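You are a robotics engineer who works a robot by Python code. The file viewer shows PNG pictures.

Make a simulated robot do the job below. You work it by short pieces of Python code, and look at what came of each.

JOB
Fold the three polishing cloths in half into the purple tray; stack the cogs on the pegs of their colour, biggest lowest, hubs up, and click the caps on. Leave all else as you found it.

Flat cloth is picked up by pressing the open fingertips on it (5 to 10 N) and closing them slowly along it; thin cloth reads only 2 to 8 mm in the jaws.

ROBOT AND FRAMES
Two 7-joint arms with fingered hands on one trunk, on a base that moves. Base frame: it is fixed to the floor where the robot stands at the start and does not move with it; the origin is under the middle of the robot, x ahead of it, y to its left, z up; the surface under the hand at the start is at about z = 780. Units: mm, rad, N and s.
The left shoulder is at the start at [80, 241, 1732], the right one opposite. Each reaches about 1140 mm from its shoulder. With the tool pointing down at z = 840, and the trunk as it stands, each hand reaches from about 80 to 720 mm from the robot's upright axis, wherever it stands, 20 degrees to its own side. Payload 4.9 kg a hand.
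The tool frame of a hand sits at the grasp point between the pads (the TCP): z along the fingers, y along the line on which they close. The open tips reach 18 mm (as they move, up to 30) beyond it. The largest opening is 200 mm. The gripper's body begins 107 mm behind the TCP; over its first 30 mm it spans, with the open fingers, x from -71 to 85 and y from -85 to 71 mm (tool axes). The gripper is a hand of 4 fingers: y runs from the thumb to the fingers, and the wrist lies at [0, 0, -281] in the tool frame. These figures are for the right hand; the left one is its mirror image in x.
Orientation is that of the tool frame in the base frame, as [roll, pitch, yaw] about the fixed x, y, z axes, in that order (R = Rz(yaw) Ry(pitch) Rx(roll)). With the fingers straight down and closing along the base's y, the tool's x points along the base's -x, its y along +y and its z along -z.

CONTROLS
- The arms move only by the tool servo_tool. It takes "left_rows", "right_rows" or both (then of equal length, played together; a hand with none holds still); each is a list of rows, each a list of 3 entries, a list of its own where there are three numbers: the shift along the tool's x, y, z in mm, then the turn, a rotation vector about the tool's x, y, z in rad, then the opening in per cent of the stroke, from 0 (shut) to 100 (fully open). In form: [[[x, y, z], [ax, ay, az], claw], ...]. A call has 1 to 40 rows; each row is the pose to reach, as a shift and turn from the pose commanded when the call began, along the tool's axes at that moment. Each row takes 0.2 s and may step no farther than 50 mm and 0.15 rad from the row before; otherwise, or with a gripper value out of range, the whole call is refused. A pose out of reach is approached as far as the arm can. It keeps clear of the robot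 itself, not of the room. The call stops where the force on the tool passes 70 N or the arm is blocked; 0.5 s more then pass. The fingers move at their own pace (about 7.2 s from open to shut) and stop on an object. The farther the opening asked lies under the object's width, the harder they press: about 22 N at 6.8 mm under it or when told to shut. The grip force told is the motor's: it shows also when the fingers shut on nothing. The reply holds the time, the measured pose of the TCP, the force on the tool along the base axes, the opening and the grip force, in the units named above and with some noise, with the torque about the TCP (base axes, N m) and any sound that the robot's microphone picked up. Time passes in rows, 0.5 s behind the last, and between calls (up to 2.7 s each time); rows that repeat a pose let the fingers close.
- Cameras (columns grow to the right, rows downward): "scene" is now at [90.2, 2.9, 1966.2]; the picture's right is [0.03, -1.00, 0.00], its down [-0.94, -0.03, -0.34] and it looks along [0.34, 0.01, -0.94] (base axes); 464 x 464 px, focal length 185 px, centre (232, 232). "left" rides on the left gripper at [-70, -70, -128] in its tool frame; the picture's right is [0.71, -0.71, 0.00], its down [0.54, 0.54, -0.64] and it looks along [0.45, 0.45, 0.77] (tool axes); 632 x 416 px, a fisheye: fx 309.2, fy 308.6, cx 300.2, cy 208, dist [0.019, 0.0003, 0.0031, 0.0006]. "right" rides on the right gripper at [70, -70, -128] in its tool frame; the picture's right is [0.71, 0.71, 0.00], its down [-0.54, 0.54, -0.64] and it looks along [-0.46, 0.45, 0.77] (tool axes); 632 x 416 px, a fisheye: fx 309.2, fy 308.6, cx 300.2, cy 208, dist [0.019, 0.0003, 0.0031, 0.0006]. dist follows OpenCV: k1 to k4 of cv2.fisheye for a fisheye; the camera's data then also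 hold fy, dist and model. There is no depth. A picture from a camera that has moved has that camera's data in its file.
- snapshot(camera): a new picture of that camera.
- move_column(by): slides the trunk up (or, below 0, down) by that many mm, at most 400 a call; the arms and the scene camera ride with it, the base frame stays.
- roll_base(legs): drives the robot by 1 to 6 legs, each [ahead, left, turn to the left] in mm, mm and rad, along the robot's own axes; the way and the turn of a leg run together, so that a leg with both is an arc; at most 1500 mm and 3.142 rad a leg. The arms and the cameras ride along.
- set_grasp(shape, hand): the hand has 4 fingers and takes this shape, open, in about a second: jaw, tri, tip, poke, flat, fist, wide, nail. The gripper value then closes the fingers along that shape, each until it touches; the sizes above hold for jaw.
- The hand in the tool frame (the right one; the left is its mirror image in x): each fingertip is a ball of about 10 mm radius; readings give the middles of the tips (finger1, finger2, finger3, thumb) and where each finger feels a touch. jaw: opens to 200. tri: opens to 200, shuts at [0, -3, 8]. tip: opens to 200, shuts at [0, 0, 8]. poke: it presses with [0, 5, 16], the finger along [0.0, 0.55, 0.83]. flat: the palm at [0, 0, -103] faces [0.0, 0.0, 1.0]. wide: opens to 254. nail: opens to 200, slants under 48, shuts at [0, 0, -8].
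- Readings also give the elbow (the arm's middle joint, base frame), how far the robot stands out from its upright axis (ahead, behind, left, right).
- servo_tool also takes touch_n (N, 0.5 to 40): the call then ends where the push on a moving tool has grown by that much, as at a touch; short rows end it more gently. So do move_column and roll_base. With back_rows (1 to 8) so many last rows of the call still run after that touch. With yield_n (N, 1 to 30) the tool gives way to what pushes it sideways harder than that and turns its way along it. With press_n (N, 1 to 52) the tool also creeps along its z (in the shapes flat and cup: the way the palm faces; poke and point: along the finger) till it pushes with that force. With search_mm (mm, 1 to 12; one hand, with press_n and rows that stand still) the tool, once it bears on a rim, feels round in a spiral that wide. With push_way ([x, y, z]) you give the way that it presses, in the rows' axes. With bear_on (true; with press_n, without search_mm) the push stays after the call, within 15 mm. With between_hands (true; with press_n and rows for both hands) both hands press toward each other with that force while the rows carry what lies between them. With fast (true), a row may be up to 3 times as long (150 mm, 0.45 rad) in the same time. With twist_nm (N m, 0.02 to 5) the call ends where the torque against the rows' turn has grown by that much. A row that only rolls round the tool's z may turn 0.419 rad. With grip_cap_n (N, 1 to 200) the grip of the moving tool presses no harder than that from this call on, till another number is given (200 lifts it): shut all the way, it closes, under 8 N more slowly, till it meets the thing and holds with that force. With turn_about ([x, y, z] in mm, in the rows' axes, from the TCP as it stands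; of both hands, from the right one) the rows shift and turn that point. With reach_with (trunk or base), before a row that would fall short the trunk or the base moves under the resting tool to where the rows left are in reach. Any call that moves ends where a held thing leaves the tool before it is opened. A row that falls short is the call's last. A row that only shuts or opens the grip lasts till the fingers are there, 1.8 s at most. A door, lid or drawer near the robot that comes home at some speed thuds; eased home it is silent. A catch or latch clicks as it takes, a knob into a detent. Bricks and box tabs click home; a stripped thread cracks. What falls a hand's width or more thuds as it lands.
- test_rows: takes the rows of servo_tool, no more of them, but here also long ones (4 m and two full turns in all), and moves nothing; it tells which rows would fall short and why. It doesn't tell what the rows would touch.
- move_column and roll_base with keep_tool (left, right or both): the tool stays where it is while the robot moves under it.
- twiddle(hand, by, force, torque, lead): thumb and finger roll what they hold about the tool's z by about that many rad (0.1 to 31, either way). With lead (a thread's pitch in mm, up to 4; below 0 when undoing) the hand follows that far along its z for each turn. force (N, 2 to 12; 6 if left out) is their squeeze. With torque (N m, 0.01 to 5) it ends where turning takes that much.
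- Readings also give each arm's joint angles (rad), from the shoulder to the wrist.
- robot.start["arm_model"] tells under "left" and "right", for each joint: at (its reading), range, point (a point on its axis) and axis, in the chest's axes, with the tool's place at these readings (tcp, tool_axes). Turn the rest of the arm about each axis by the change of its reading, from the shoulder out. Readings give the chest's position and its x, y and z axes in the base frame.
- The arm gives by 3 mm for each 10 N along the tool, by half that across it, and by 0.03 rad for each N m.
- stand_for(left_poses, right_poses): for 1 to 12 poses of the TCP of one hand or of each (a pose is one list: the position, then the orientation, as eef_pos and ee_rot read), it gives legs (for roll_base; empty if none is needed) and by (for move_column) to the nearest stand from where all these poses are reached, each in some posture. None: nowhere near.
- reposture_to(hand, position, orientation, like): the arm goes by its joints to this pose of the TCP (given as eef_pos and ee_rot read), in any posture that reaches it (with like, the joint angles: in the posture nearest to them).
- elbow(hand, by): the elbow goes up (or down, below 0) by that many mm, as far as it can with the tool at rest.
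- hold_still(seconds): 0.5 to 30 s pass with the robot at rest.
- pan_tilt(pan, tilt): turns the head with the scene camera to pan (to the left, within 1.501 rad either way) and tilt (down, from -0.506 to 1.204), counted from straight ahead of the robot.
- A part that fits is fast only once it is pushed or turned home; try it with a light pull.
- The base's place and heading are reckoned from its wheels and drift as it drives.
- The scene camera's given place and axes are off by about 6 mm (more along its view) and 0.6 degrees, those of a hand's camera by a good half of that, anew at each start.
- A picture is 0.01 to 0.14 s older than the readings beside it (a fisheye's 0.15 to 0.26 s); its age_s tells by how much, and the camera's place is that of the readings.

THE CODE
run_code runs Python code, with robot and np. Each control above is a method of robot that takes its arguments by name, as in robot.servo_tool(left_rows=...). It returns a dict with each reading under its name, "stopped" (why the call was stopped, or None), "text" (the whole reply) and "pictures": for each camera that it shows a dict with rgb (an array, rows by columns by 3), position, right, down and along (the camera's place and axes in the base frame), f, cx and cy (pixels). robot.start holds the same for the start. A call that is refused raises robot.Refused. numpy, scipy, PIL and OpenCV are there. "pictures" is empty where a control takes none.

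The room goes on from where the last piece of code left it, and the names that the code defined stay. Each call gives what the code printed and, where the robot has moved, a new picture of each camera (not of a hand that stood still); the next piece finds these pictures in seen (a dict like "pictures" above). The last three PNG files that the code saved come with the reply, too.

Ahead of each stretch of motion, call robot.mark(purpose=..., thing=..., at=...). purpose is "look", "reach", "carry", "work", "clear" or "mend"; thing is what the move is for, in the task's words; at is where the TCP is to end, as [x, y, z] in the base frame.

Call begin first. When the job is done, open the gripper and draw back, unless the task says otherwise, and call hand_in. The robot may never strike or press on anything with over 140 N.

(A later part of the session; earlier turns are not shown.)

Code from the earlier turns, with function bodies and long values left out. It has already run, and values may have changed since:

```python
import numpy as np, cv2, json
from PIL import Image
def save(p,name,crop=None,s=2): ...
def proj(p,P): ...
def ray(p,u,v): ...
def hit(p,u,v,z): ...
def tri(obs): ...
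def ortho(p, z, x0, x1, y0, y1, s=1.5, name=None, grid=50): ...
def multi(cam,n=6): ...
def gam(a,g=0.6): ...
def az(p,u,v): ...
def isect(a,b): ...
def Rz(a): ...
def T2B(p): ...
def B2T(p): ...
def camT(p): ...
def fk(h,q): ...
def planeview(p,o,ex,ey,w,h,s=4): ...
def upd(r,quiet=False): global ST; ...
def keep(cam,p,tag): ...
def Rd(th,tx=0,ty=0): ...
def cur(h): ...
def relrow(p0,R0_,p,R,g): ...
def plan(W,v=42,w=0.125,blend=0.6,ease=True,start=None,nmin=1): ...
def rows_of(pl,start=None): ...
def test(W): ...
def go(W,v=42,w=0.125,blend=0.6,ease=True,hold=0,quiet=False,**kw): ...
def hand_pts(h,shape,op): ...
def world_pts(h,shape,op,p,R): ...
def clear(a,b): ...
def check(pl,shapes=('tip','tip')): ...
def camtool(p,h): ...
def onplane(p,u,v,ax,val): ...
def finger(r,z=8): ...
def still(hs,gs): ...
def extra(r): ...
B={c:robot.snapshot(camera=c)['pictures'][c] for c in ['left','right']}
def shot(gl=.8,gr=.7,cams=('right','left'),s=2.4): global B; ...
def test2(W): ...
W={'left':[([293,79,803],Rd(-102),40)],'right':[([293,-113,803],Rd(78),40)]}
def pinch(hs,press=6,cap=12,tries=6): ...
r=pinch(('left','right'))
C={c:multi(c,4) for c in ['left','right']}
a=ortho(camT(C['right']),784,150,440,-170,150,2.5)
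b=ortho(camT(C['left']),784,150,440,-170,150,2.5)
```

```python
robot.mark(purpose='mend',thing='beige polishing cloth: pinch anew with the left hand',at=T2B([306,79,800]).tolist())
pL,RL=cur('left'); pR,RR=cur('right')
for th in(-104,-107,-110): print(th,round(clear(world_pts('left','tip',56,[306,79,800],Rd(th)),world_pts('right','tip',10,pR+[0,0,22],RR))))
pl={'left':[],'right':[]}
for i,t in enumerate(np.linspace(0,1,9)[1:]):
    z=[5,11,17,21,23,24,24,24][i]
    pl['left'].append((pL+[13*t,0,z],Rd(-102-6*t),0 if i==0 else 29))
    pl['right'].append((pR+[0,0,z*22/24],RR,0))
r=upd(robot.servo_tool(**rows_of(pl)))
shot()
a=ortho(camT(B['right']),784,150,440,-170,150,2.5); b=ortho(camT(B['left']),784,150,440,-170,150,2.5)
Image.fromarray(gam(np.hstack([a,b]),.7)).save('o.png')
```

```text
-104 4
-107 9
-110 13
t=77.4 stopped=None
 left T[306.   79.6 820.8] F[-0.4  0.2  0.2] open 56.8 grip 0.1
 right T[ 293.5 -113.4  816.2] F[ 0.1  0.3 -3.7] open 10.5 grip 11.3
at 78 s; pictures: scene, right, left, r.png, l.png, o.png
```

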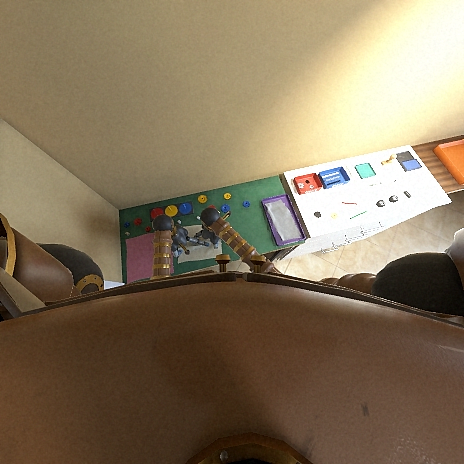

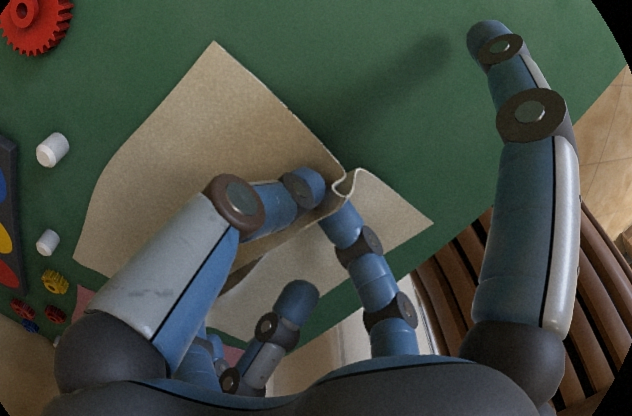

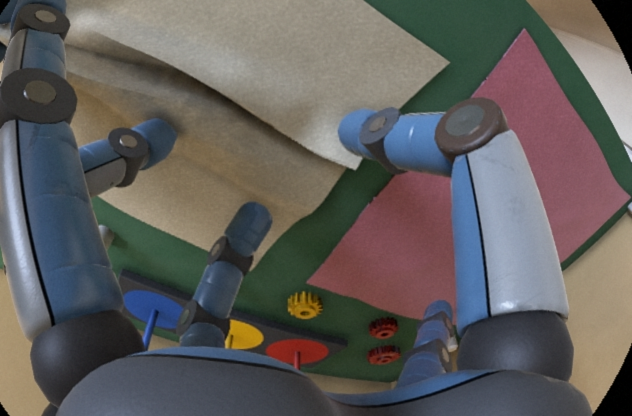

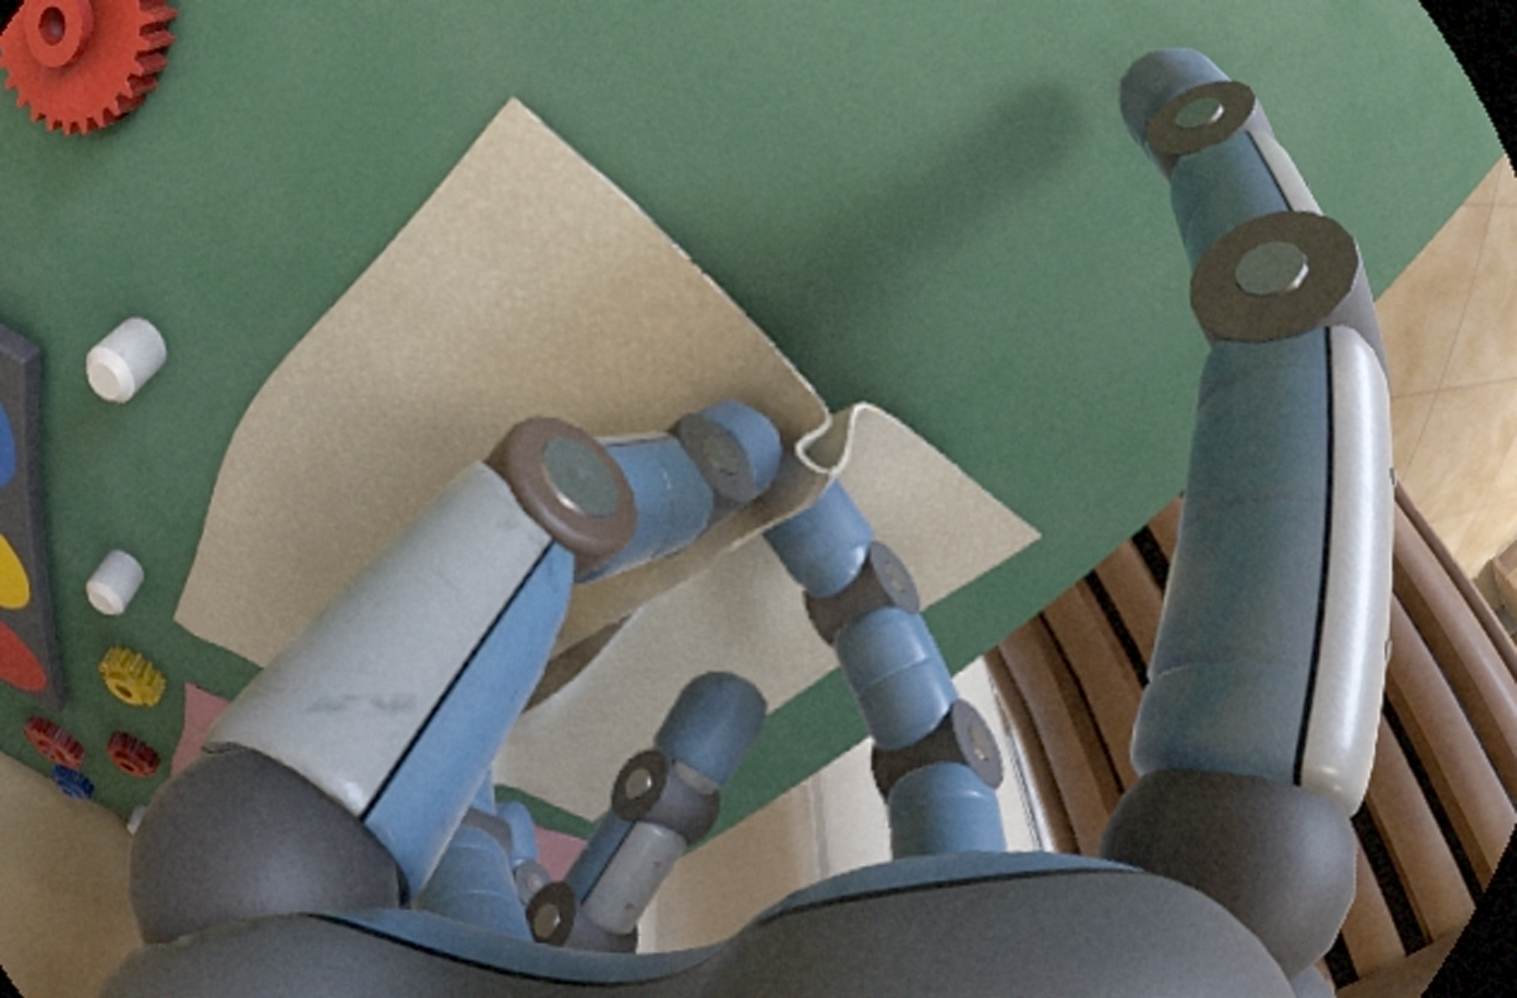

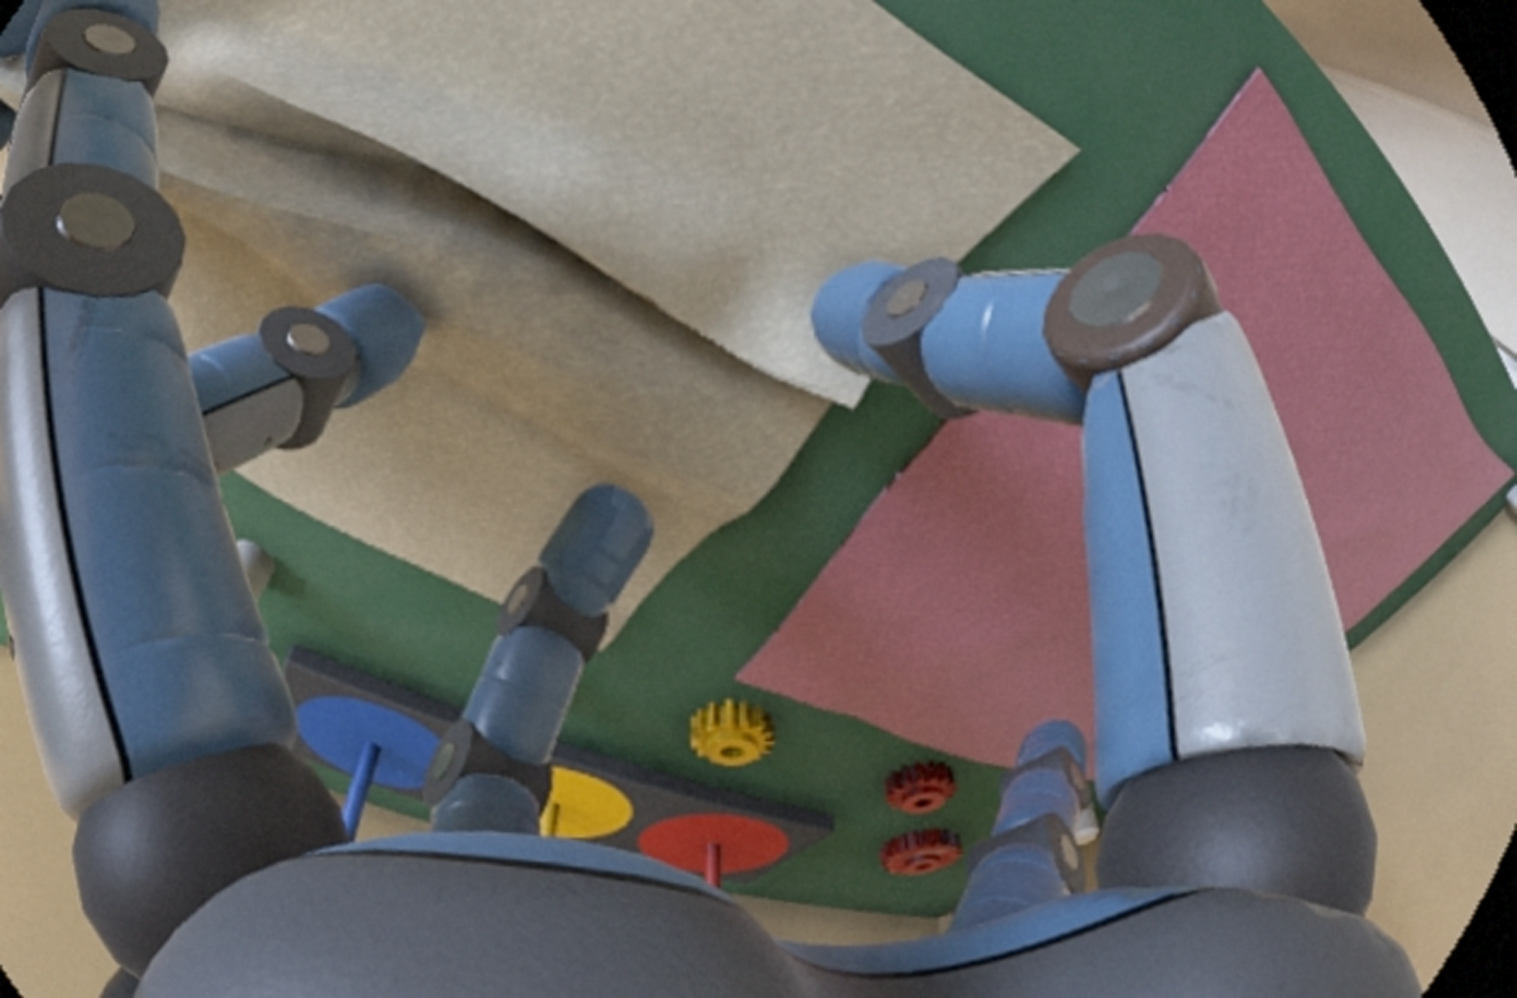

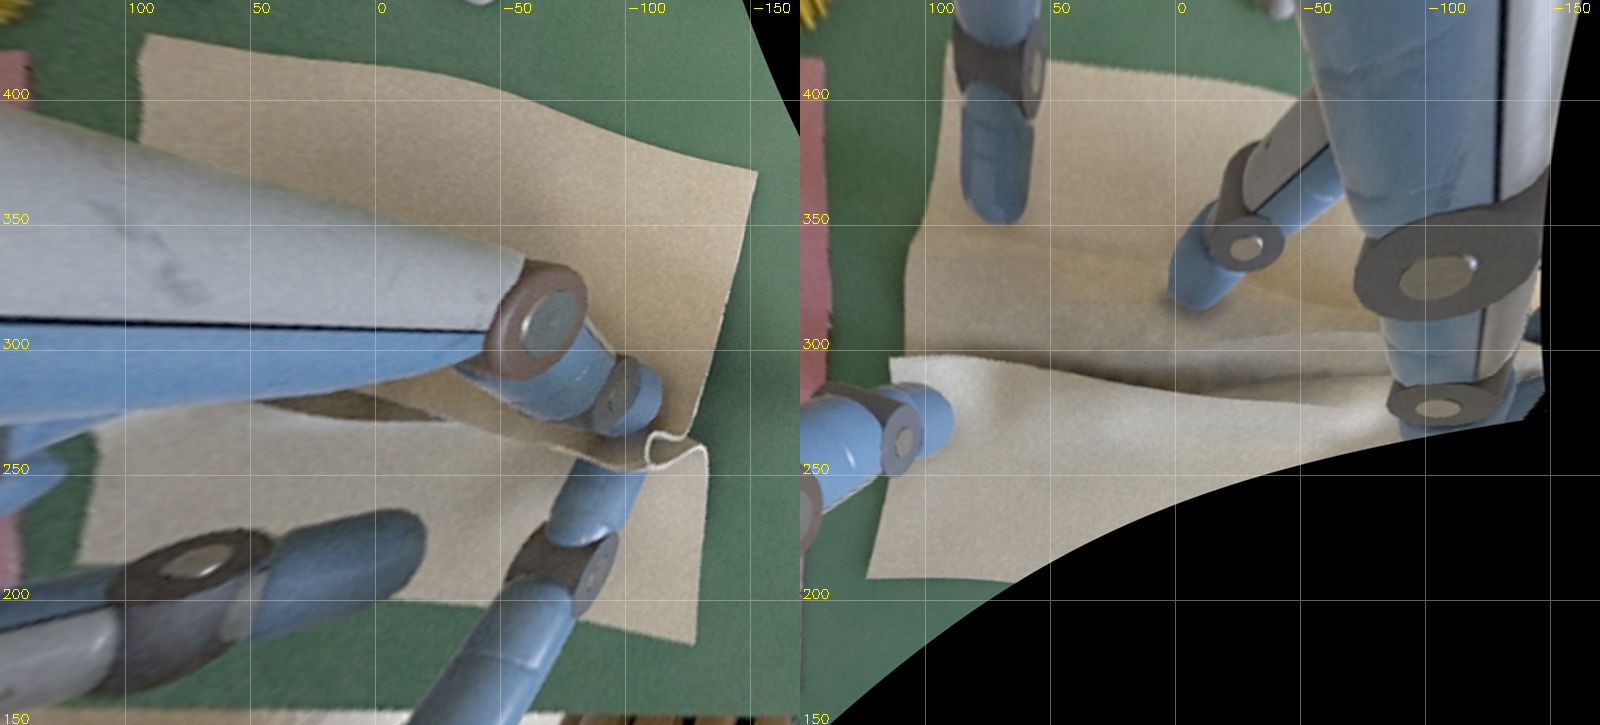

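```python
r=go({'left':[([286,80,812],Rd(-103),29),([284,80,803],Rd(-102),29)]},v=8,blend=0.4,quiet=True)
r=upd(robot.servo_tool(**still(('left',),[29]*6),press_n=5))
p,R=cur('left')
rows=[relrow(p,R,p+[-17*t,0,0],R,29+18*t) for t in np.linspace(0,1,8)[1:]]
r=upd(robot.servo_tool(left_rows=rows,press_n=5))
shot()
a=ortho(camT(B['right']),784,150,440,-170,150,2.5); b=ortho(camT(B['left']),784,150,440,-170,150,2.5)
Image.fromarray(gam(np.hstack([a,b]),.7)).save('o.png')
```

```text
t=80.7 stopped=None
 left T[284.3  79.6 799.9] F[0.2 0.8 5.5] open 58.5 grip 0.0
 right T[ 293.4 -113.5  815.9] F[ 0.1  0.3 -3.7] open 10.5 grip 11.8
t=83.0 stopped=None
 left T[267.2  79.5 797.7] F[-0.3 -1.1  0.4] open 86.7 grip 7.9
 right T[ 293.6 -113.5  816. ] F[ 0.1  0.3 -3.7] open 10.5 grip 12.3
at 84 s; pictures: scene, left, r.png, l.png, o.png
```

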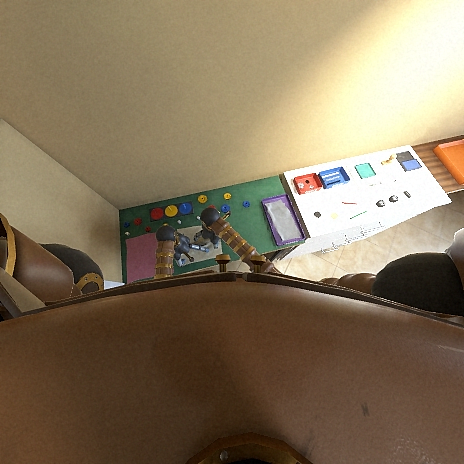

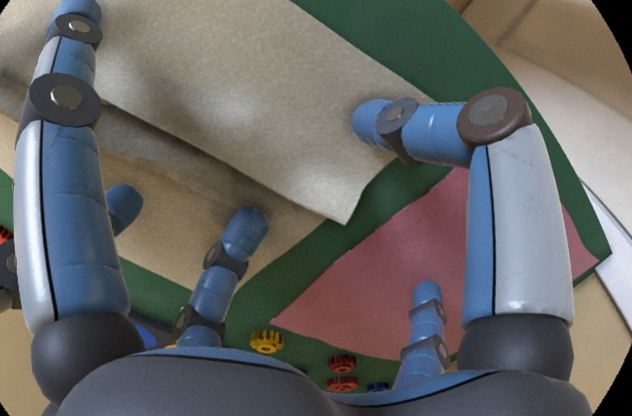

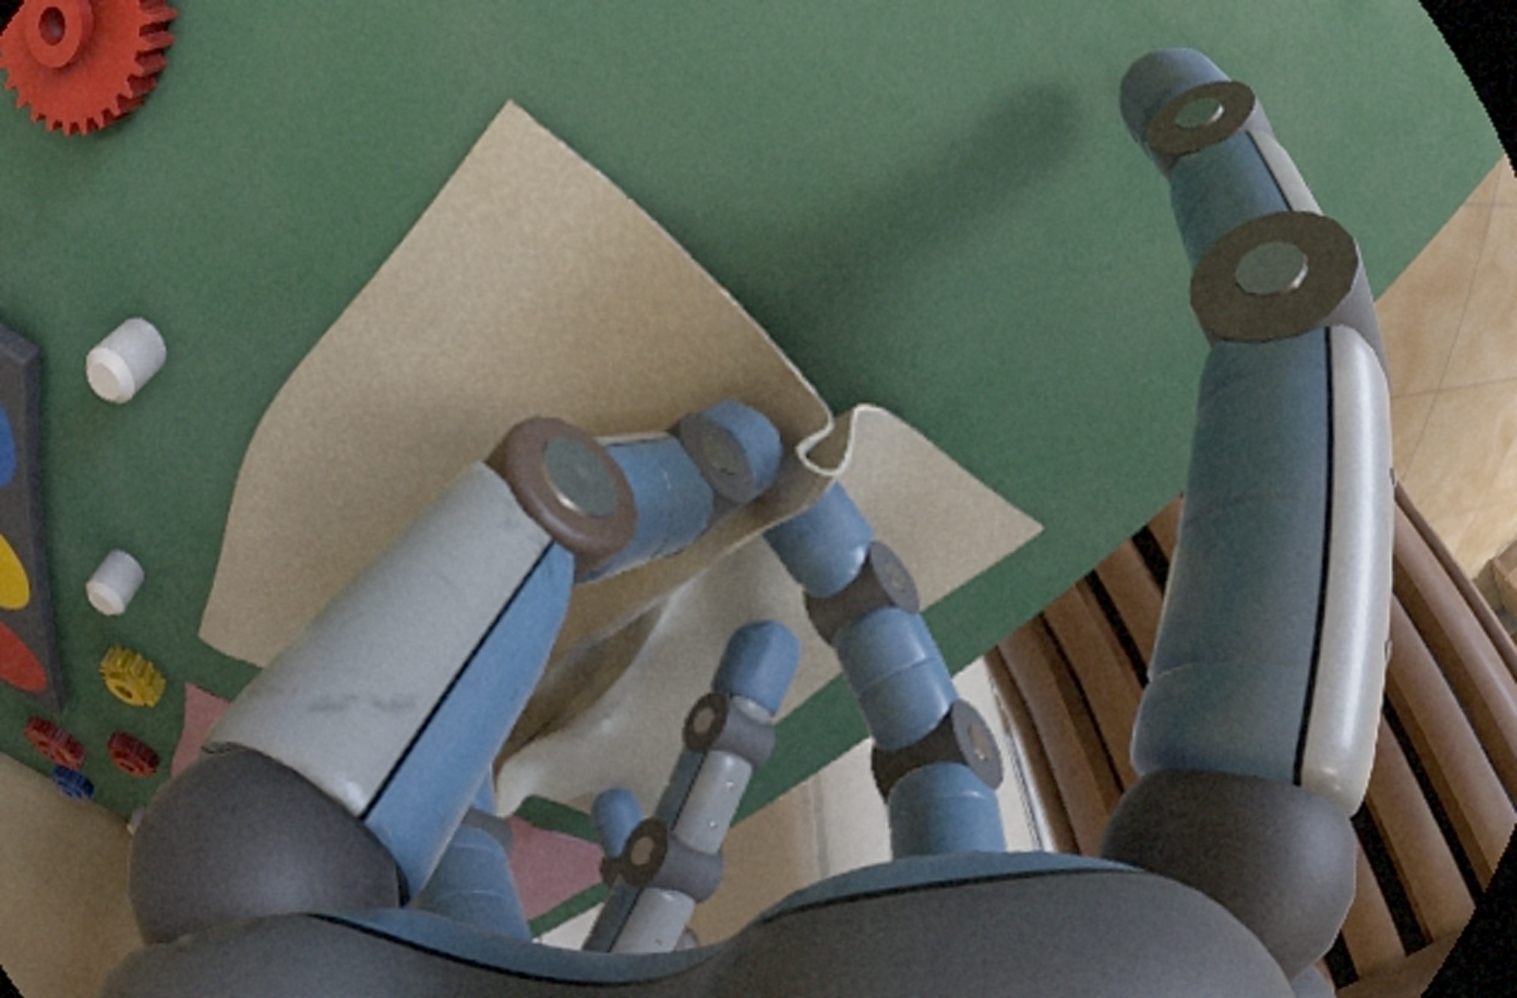

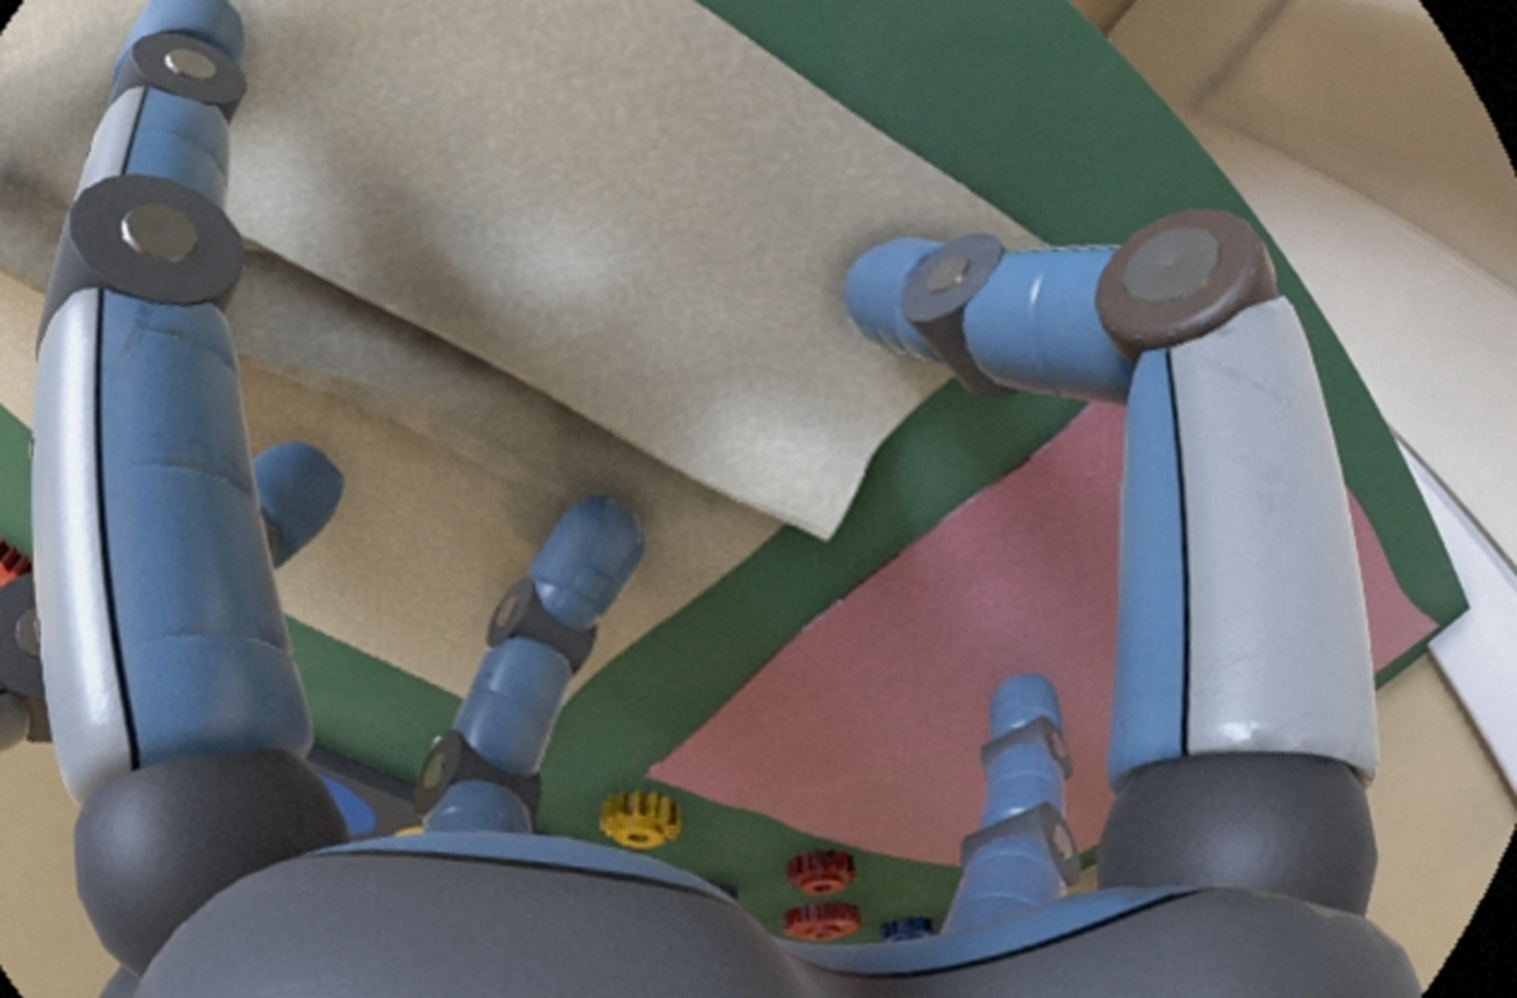

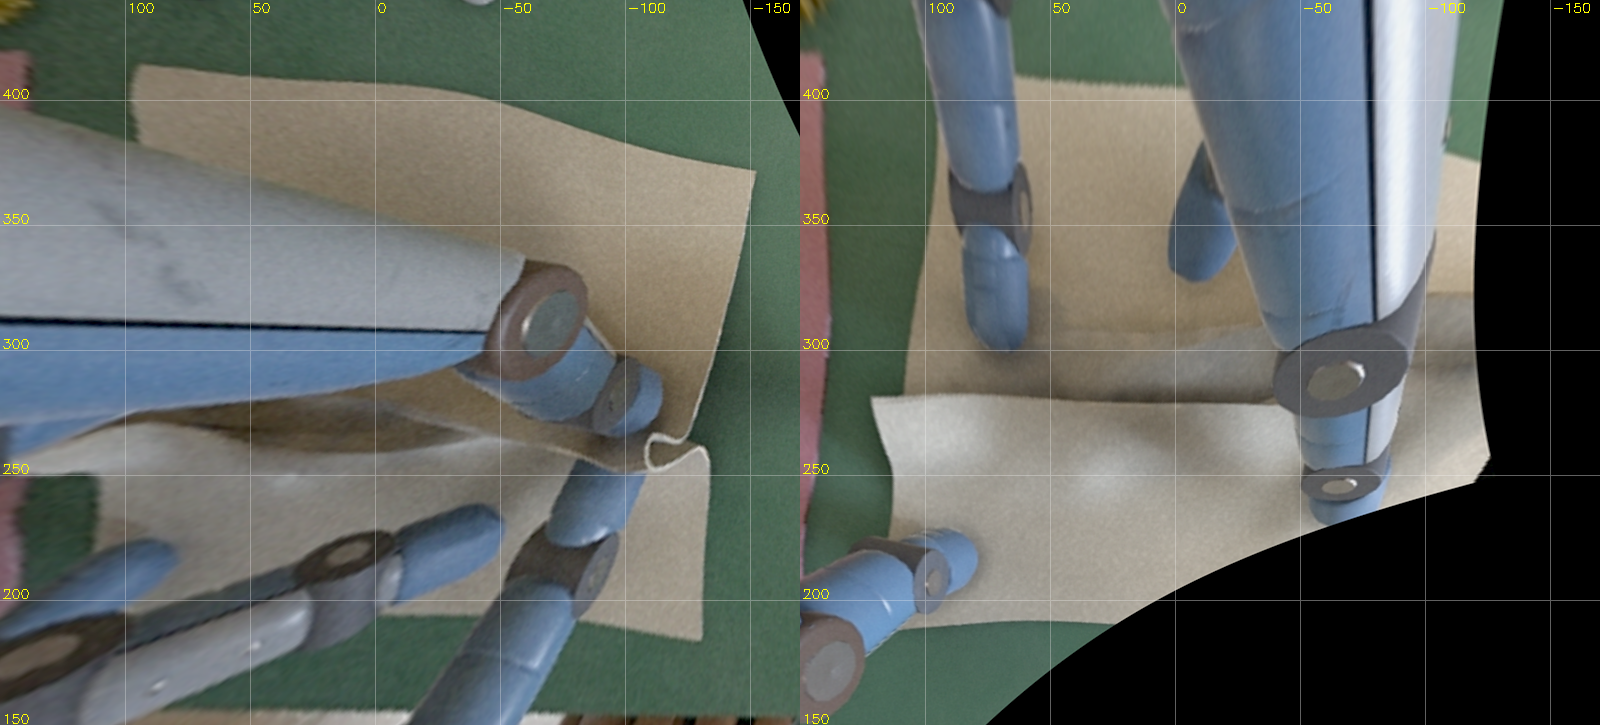

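```python
p,R=cur('left')
rows=[relrow(p,R,p+[-13*t,0,0],R,62) for t in [0,.1,.28,.46,.64,.82,1]]
r=upd(robot.servo_tool(left_rows=rows,press_n=5)); print(r['left_fingertips'])
shot()
a=ortho(camT(B['right']),784,140,440,-170,150,2.5); b=ortho(camT(B['left']),784,140,440,-170,150,2.5)
Image.fromarray(gam(np.hstack([a,b]),.7)).save('o.png')
```

```text
t=86.6 stopped=None
 left T[256.1  78.9 799.9] F[ 2.2 -0.2  3.9] open 91.5 grip 0.3
 right T[ 293.5 -113.6  816.1] F[ 0.2  0.3 -3.7] open 10.5 grip 12.3
[[-140.7, -0.1, -8.4], [0.9, 54.1, 8.7], [142.0, -0.6, -9.4], [0.3, -55.1, 8.1]]
at 89 s; pictures: scene, left, r.png, l.png, o.png
```

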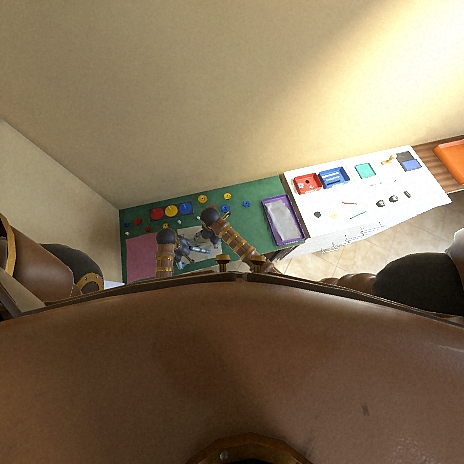

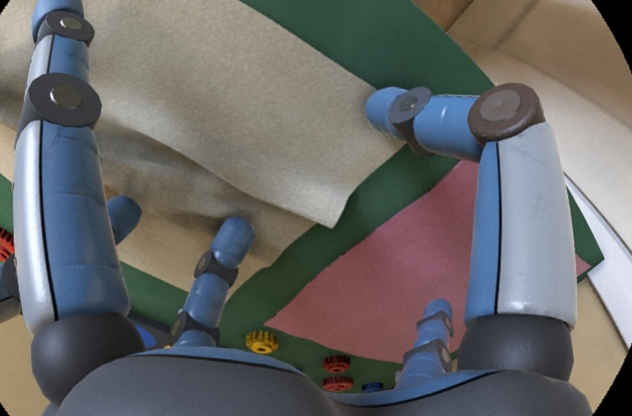

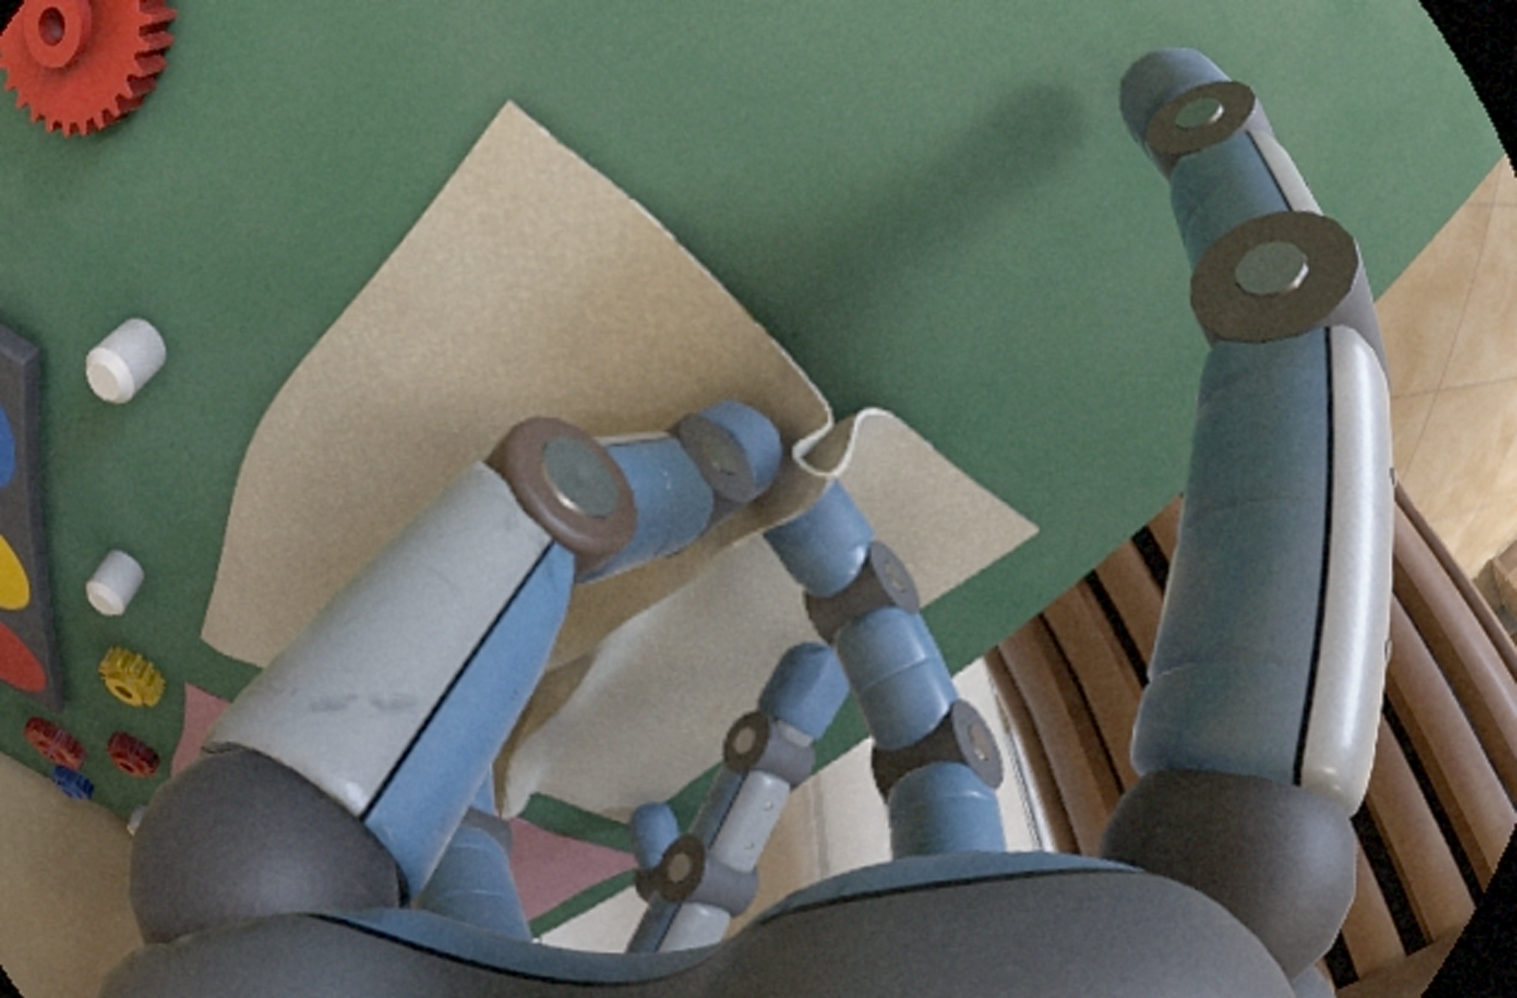

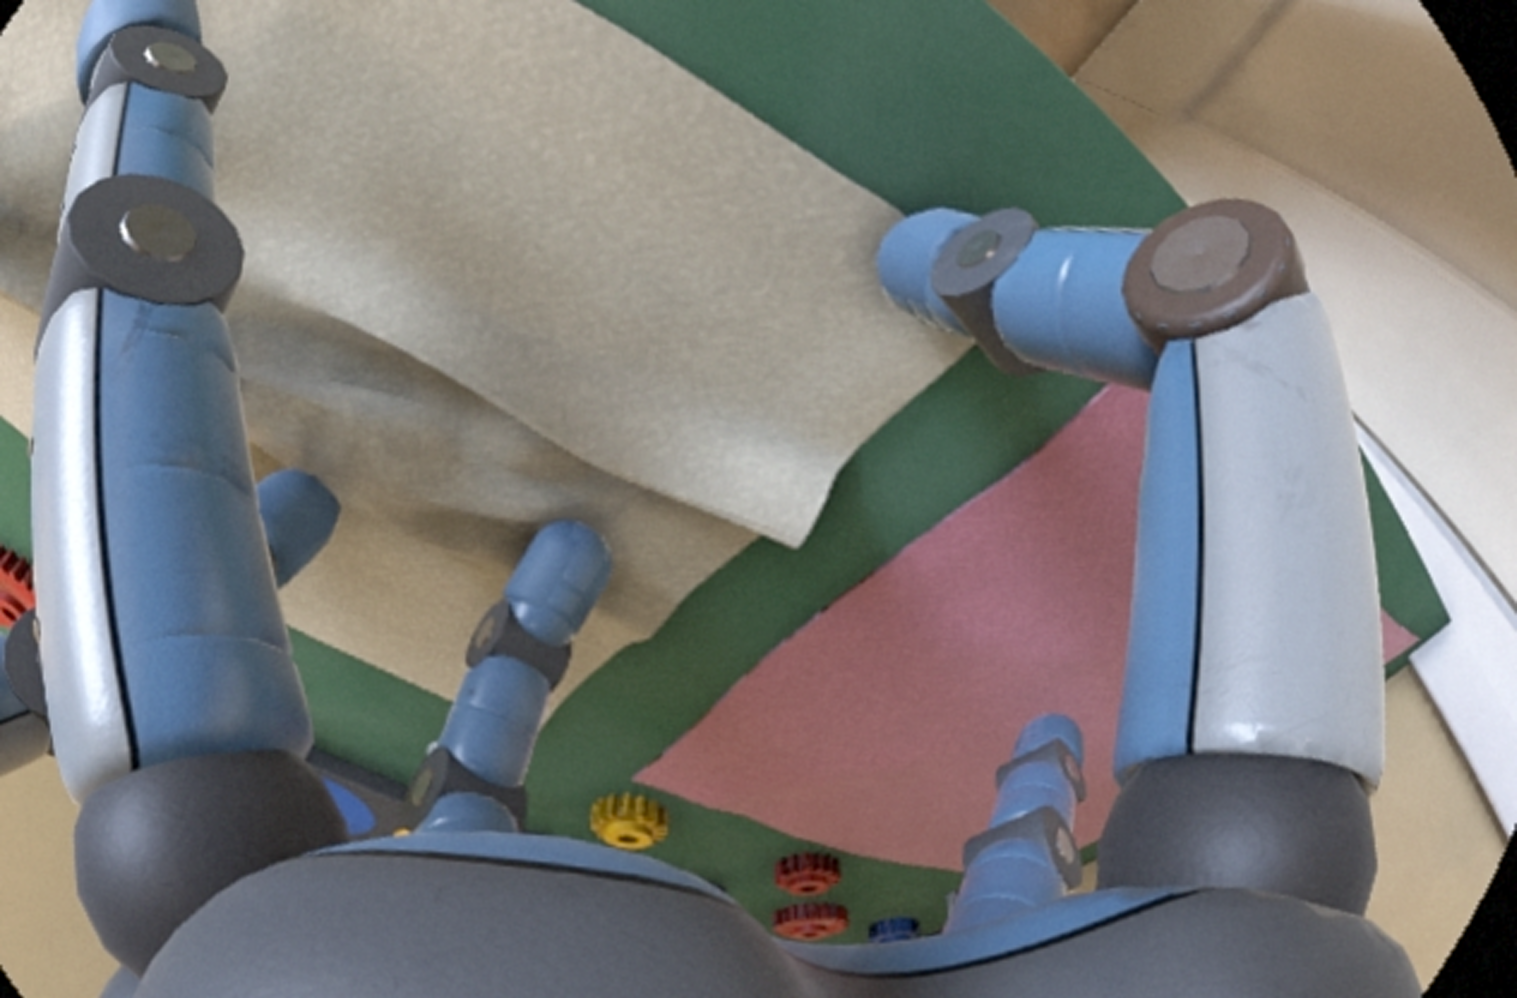

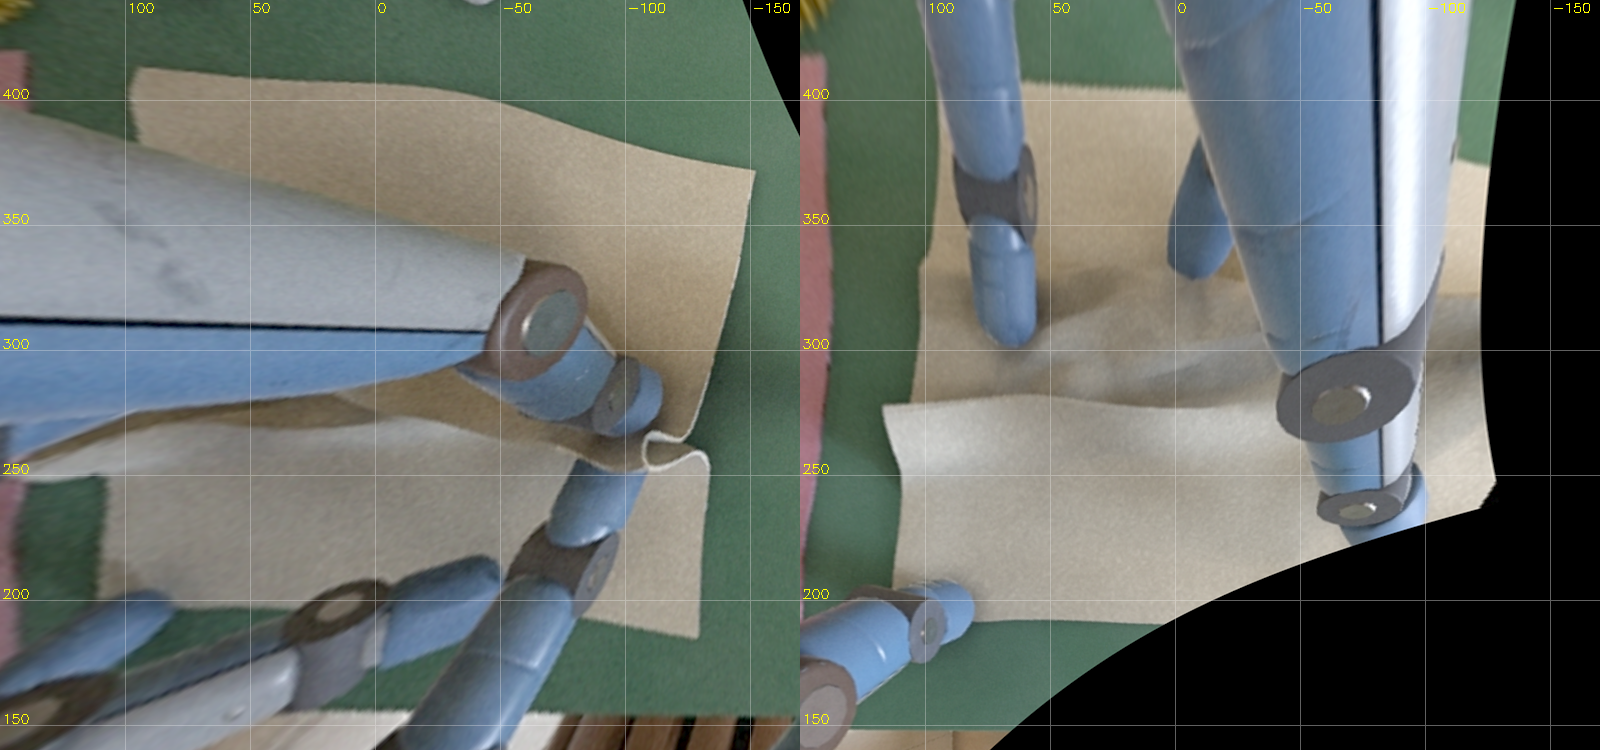

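```python
pR,RR=cur('right')
for th in(-104,-106): print(th,round(clear(world_pts('left','tip',50,[301,80,800],Rd(th)),world_pts('right','tip',10,pR,RR))),round(clear(world_pts('left','tip',50,[301,80,830],Rd(th)),world_pts('right','tip',10,pR,RR))))
p,R=cur('left')
W={'left':[(p+[2,0,18],R,46),(p+[12,0,36],Rd(-103),26),([299,80,836],Rd(-106),26),([301,80,822],Rd(-106),26),([301,80,806],Rd(-106),26)]}
r=go(W,v=9,blend=0.5)
r=upd(robot.servo_tool(**still(('left',),[26]*9),press_n=8)); print(r['left_fingertips']); extra(r)
shot()
a=ortho(camT(B['right']),784,140,440,-170,150,2.5); b=ortho(camT(B['left']),784,140,440,-170,150,2.5)
Image.fromarray(gam(np.hstack([a,b]),.7)).save('o.png')
```

```text
-104 9 10
-106 12 14
t=95.5 stopped=None
 left T[299.2  80.1 804.1] F[0.6 0.6 1. ] open 51.0 grip 0.1
 right T[ 293.5 -113.5  816. ] F[ 0.2  0.2 -3.8] open 10.5 grip 11.5
t=98.0 stopped=None
 left T[299.8  80.5 799.9] F[-0.5  1.5  8.8] open 52.0 grip 0.1
 right T[ 293.3 -113.5  816.1] F[ 0.2  0.3 -3.8] open 10.5 grip 12.0
[[-146.7, -0.6, -13.2], [0.0, 35.1, 7.9], [145.4, 0.8, -13.2], [-0.1, -36.1, 7.8]]
[]
at 101 s; pictures: scene, left, r.png, l.png, o.png
```

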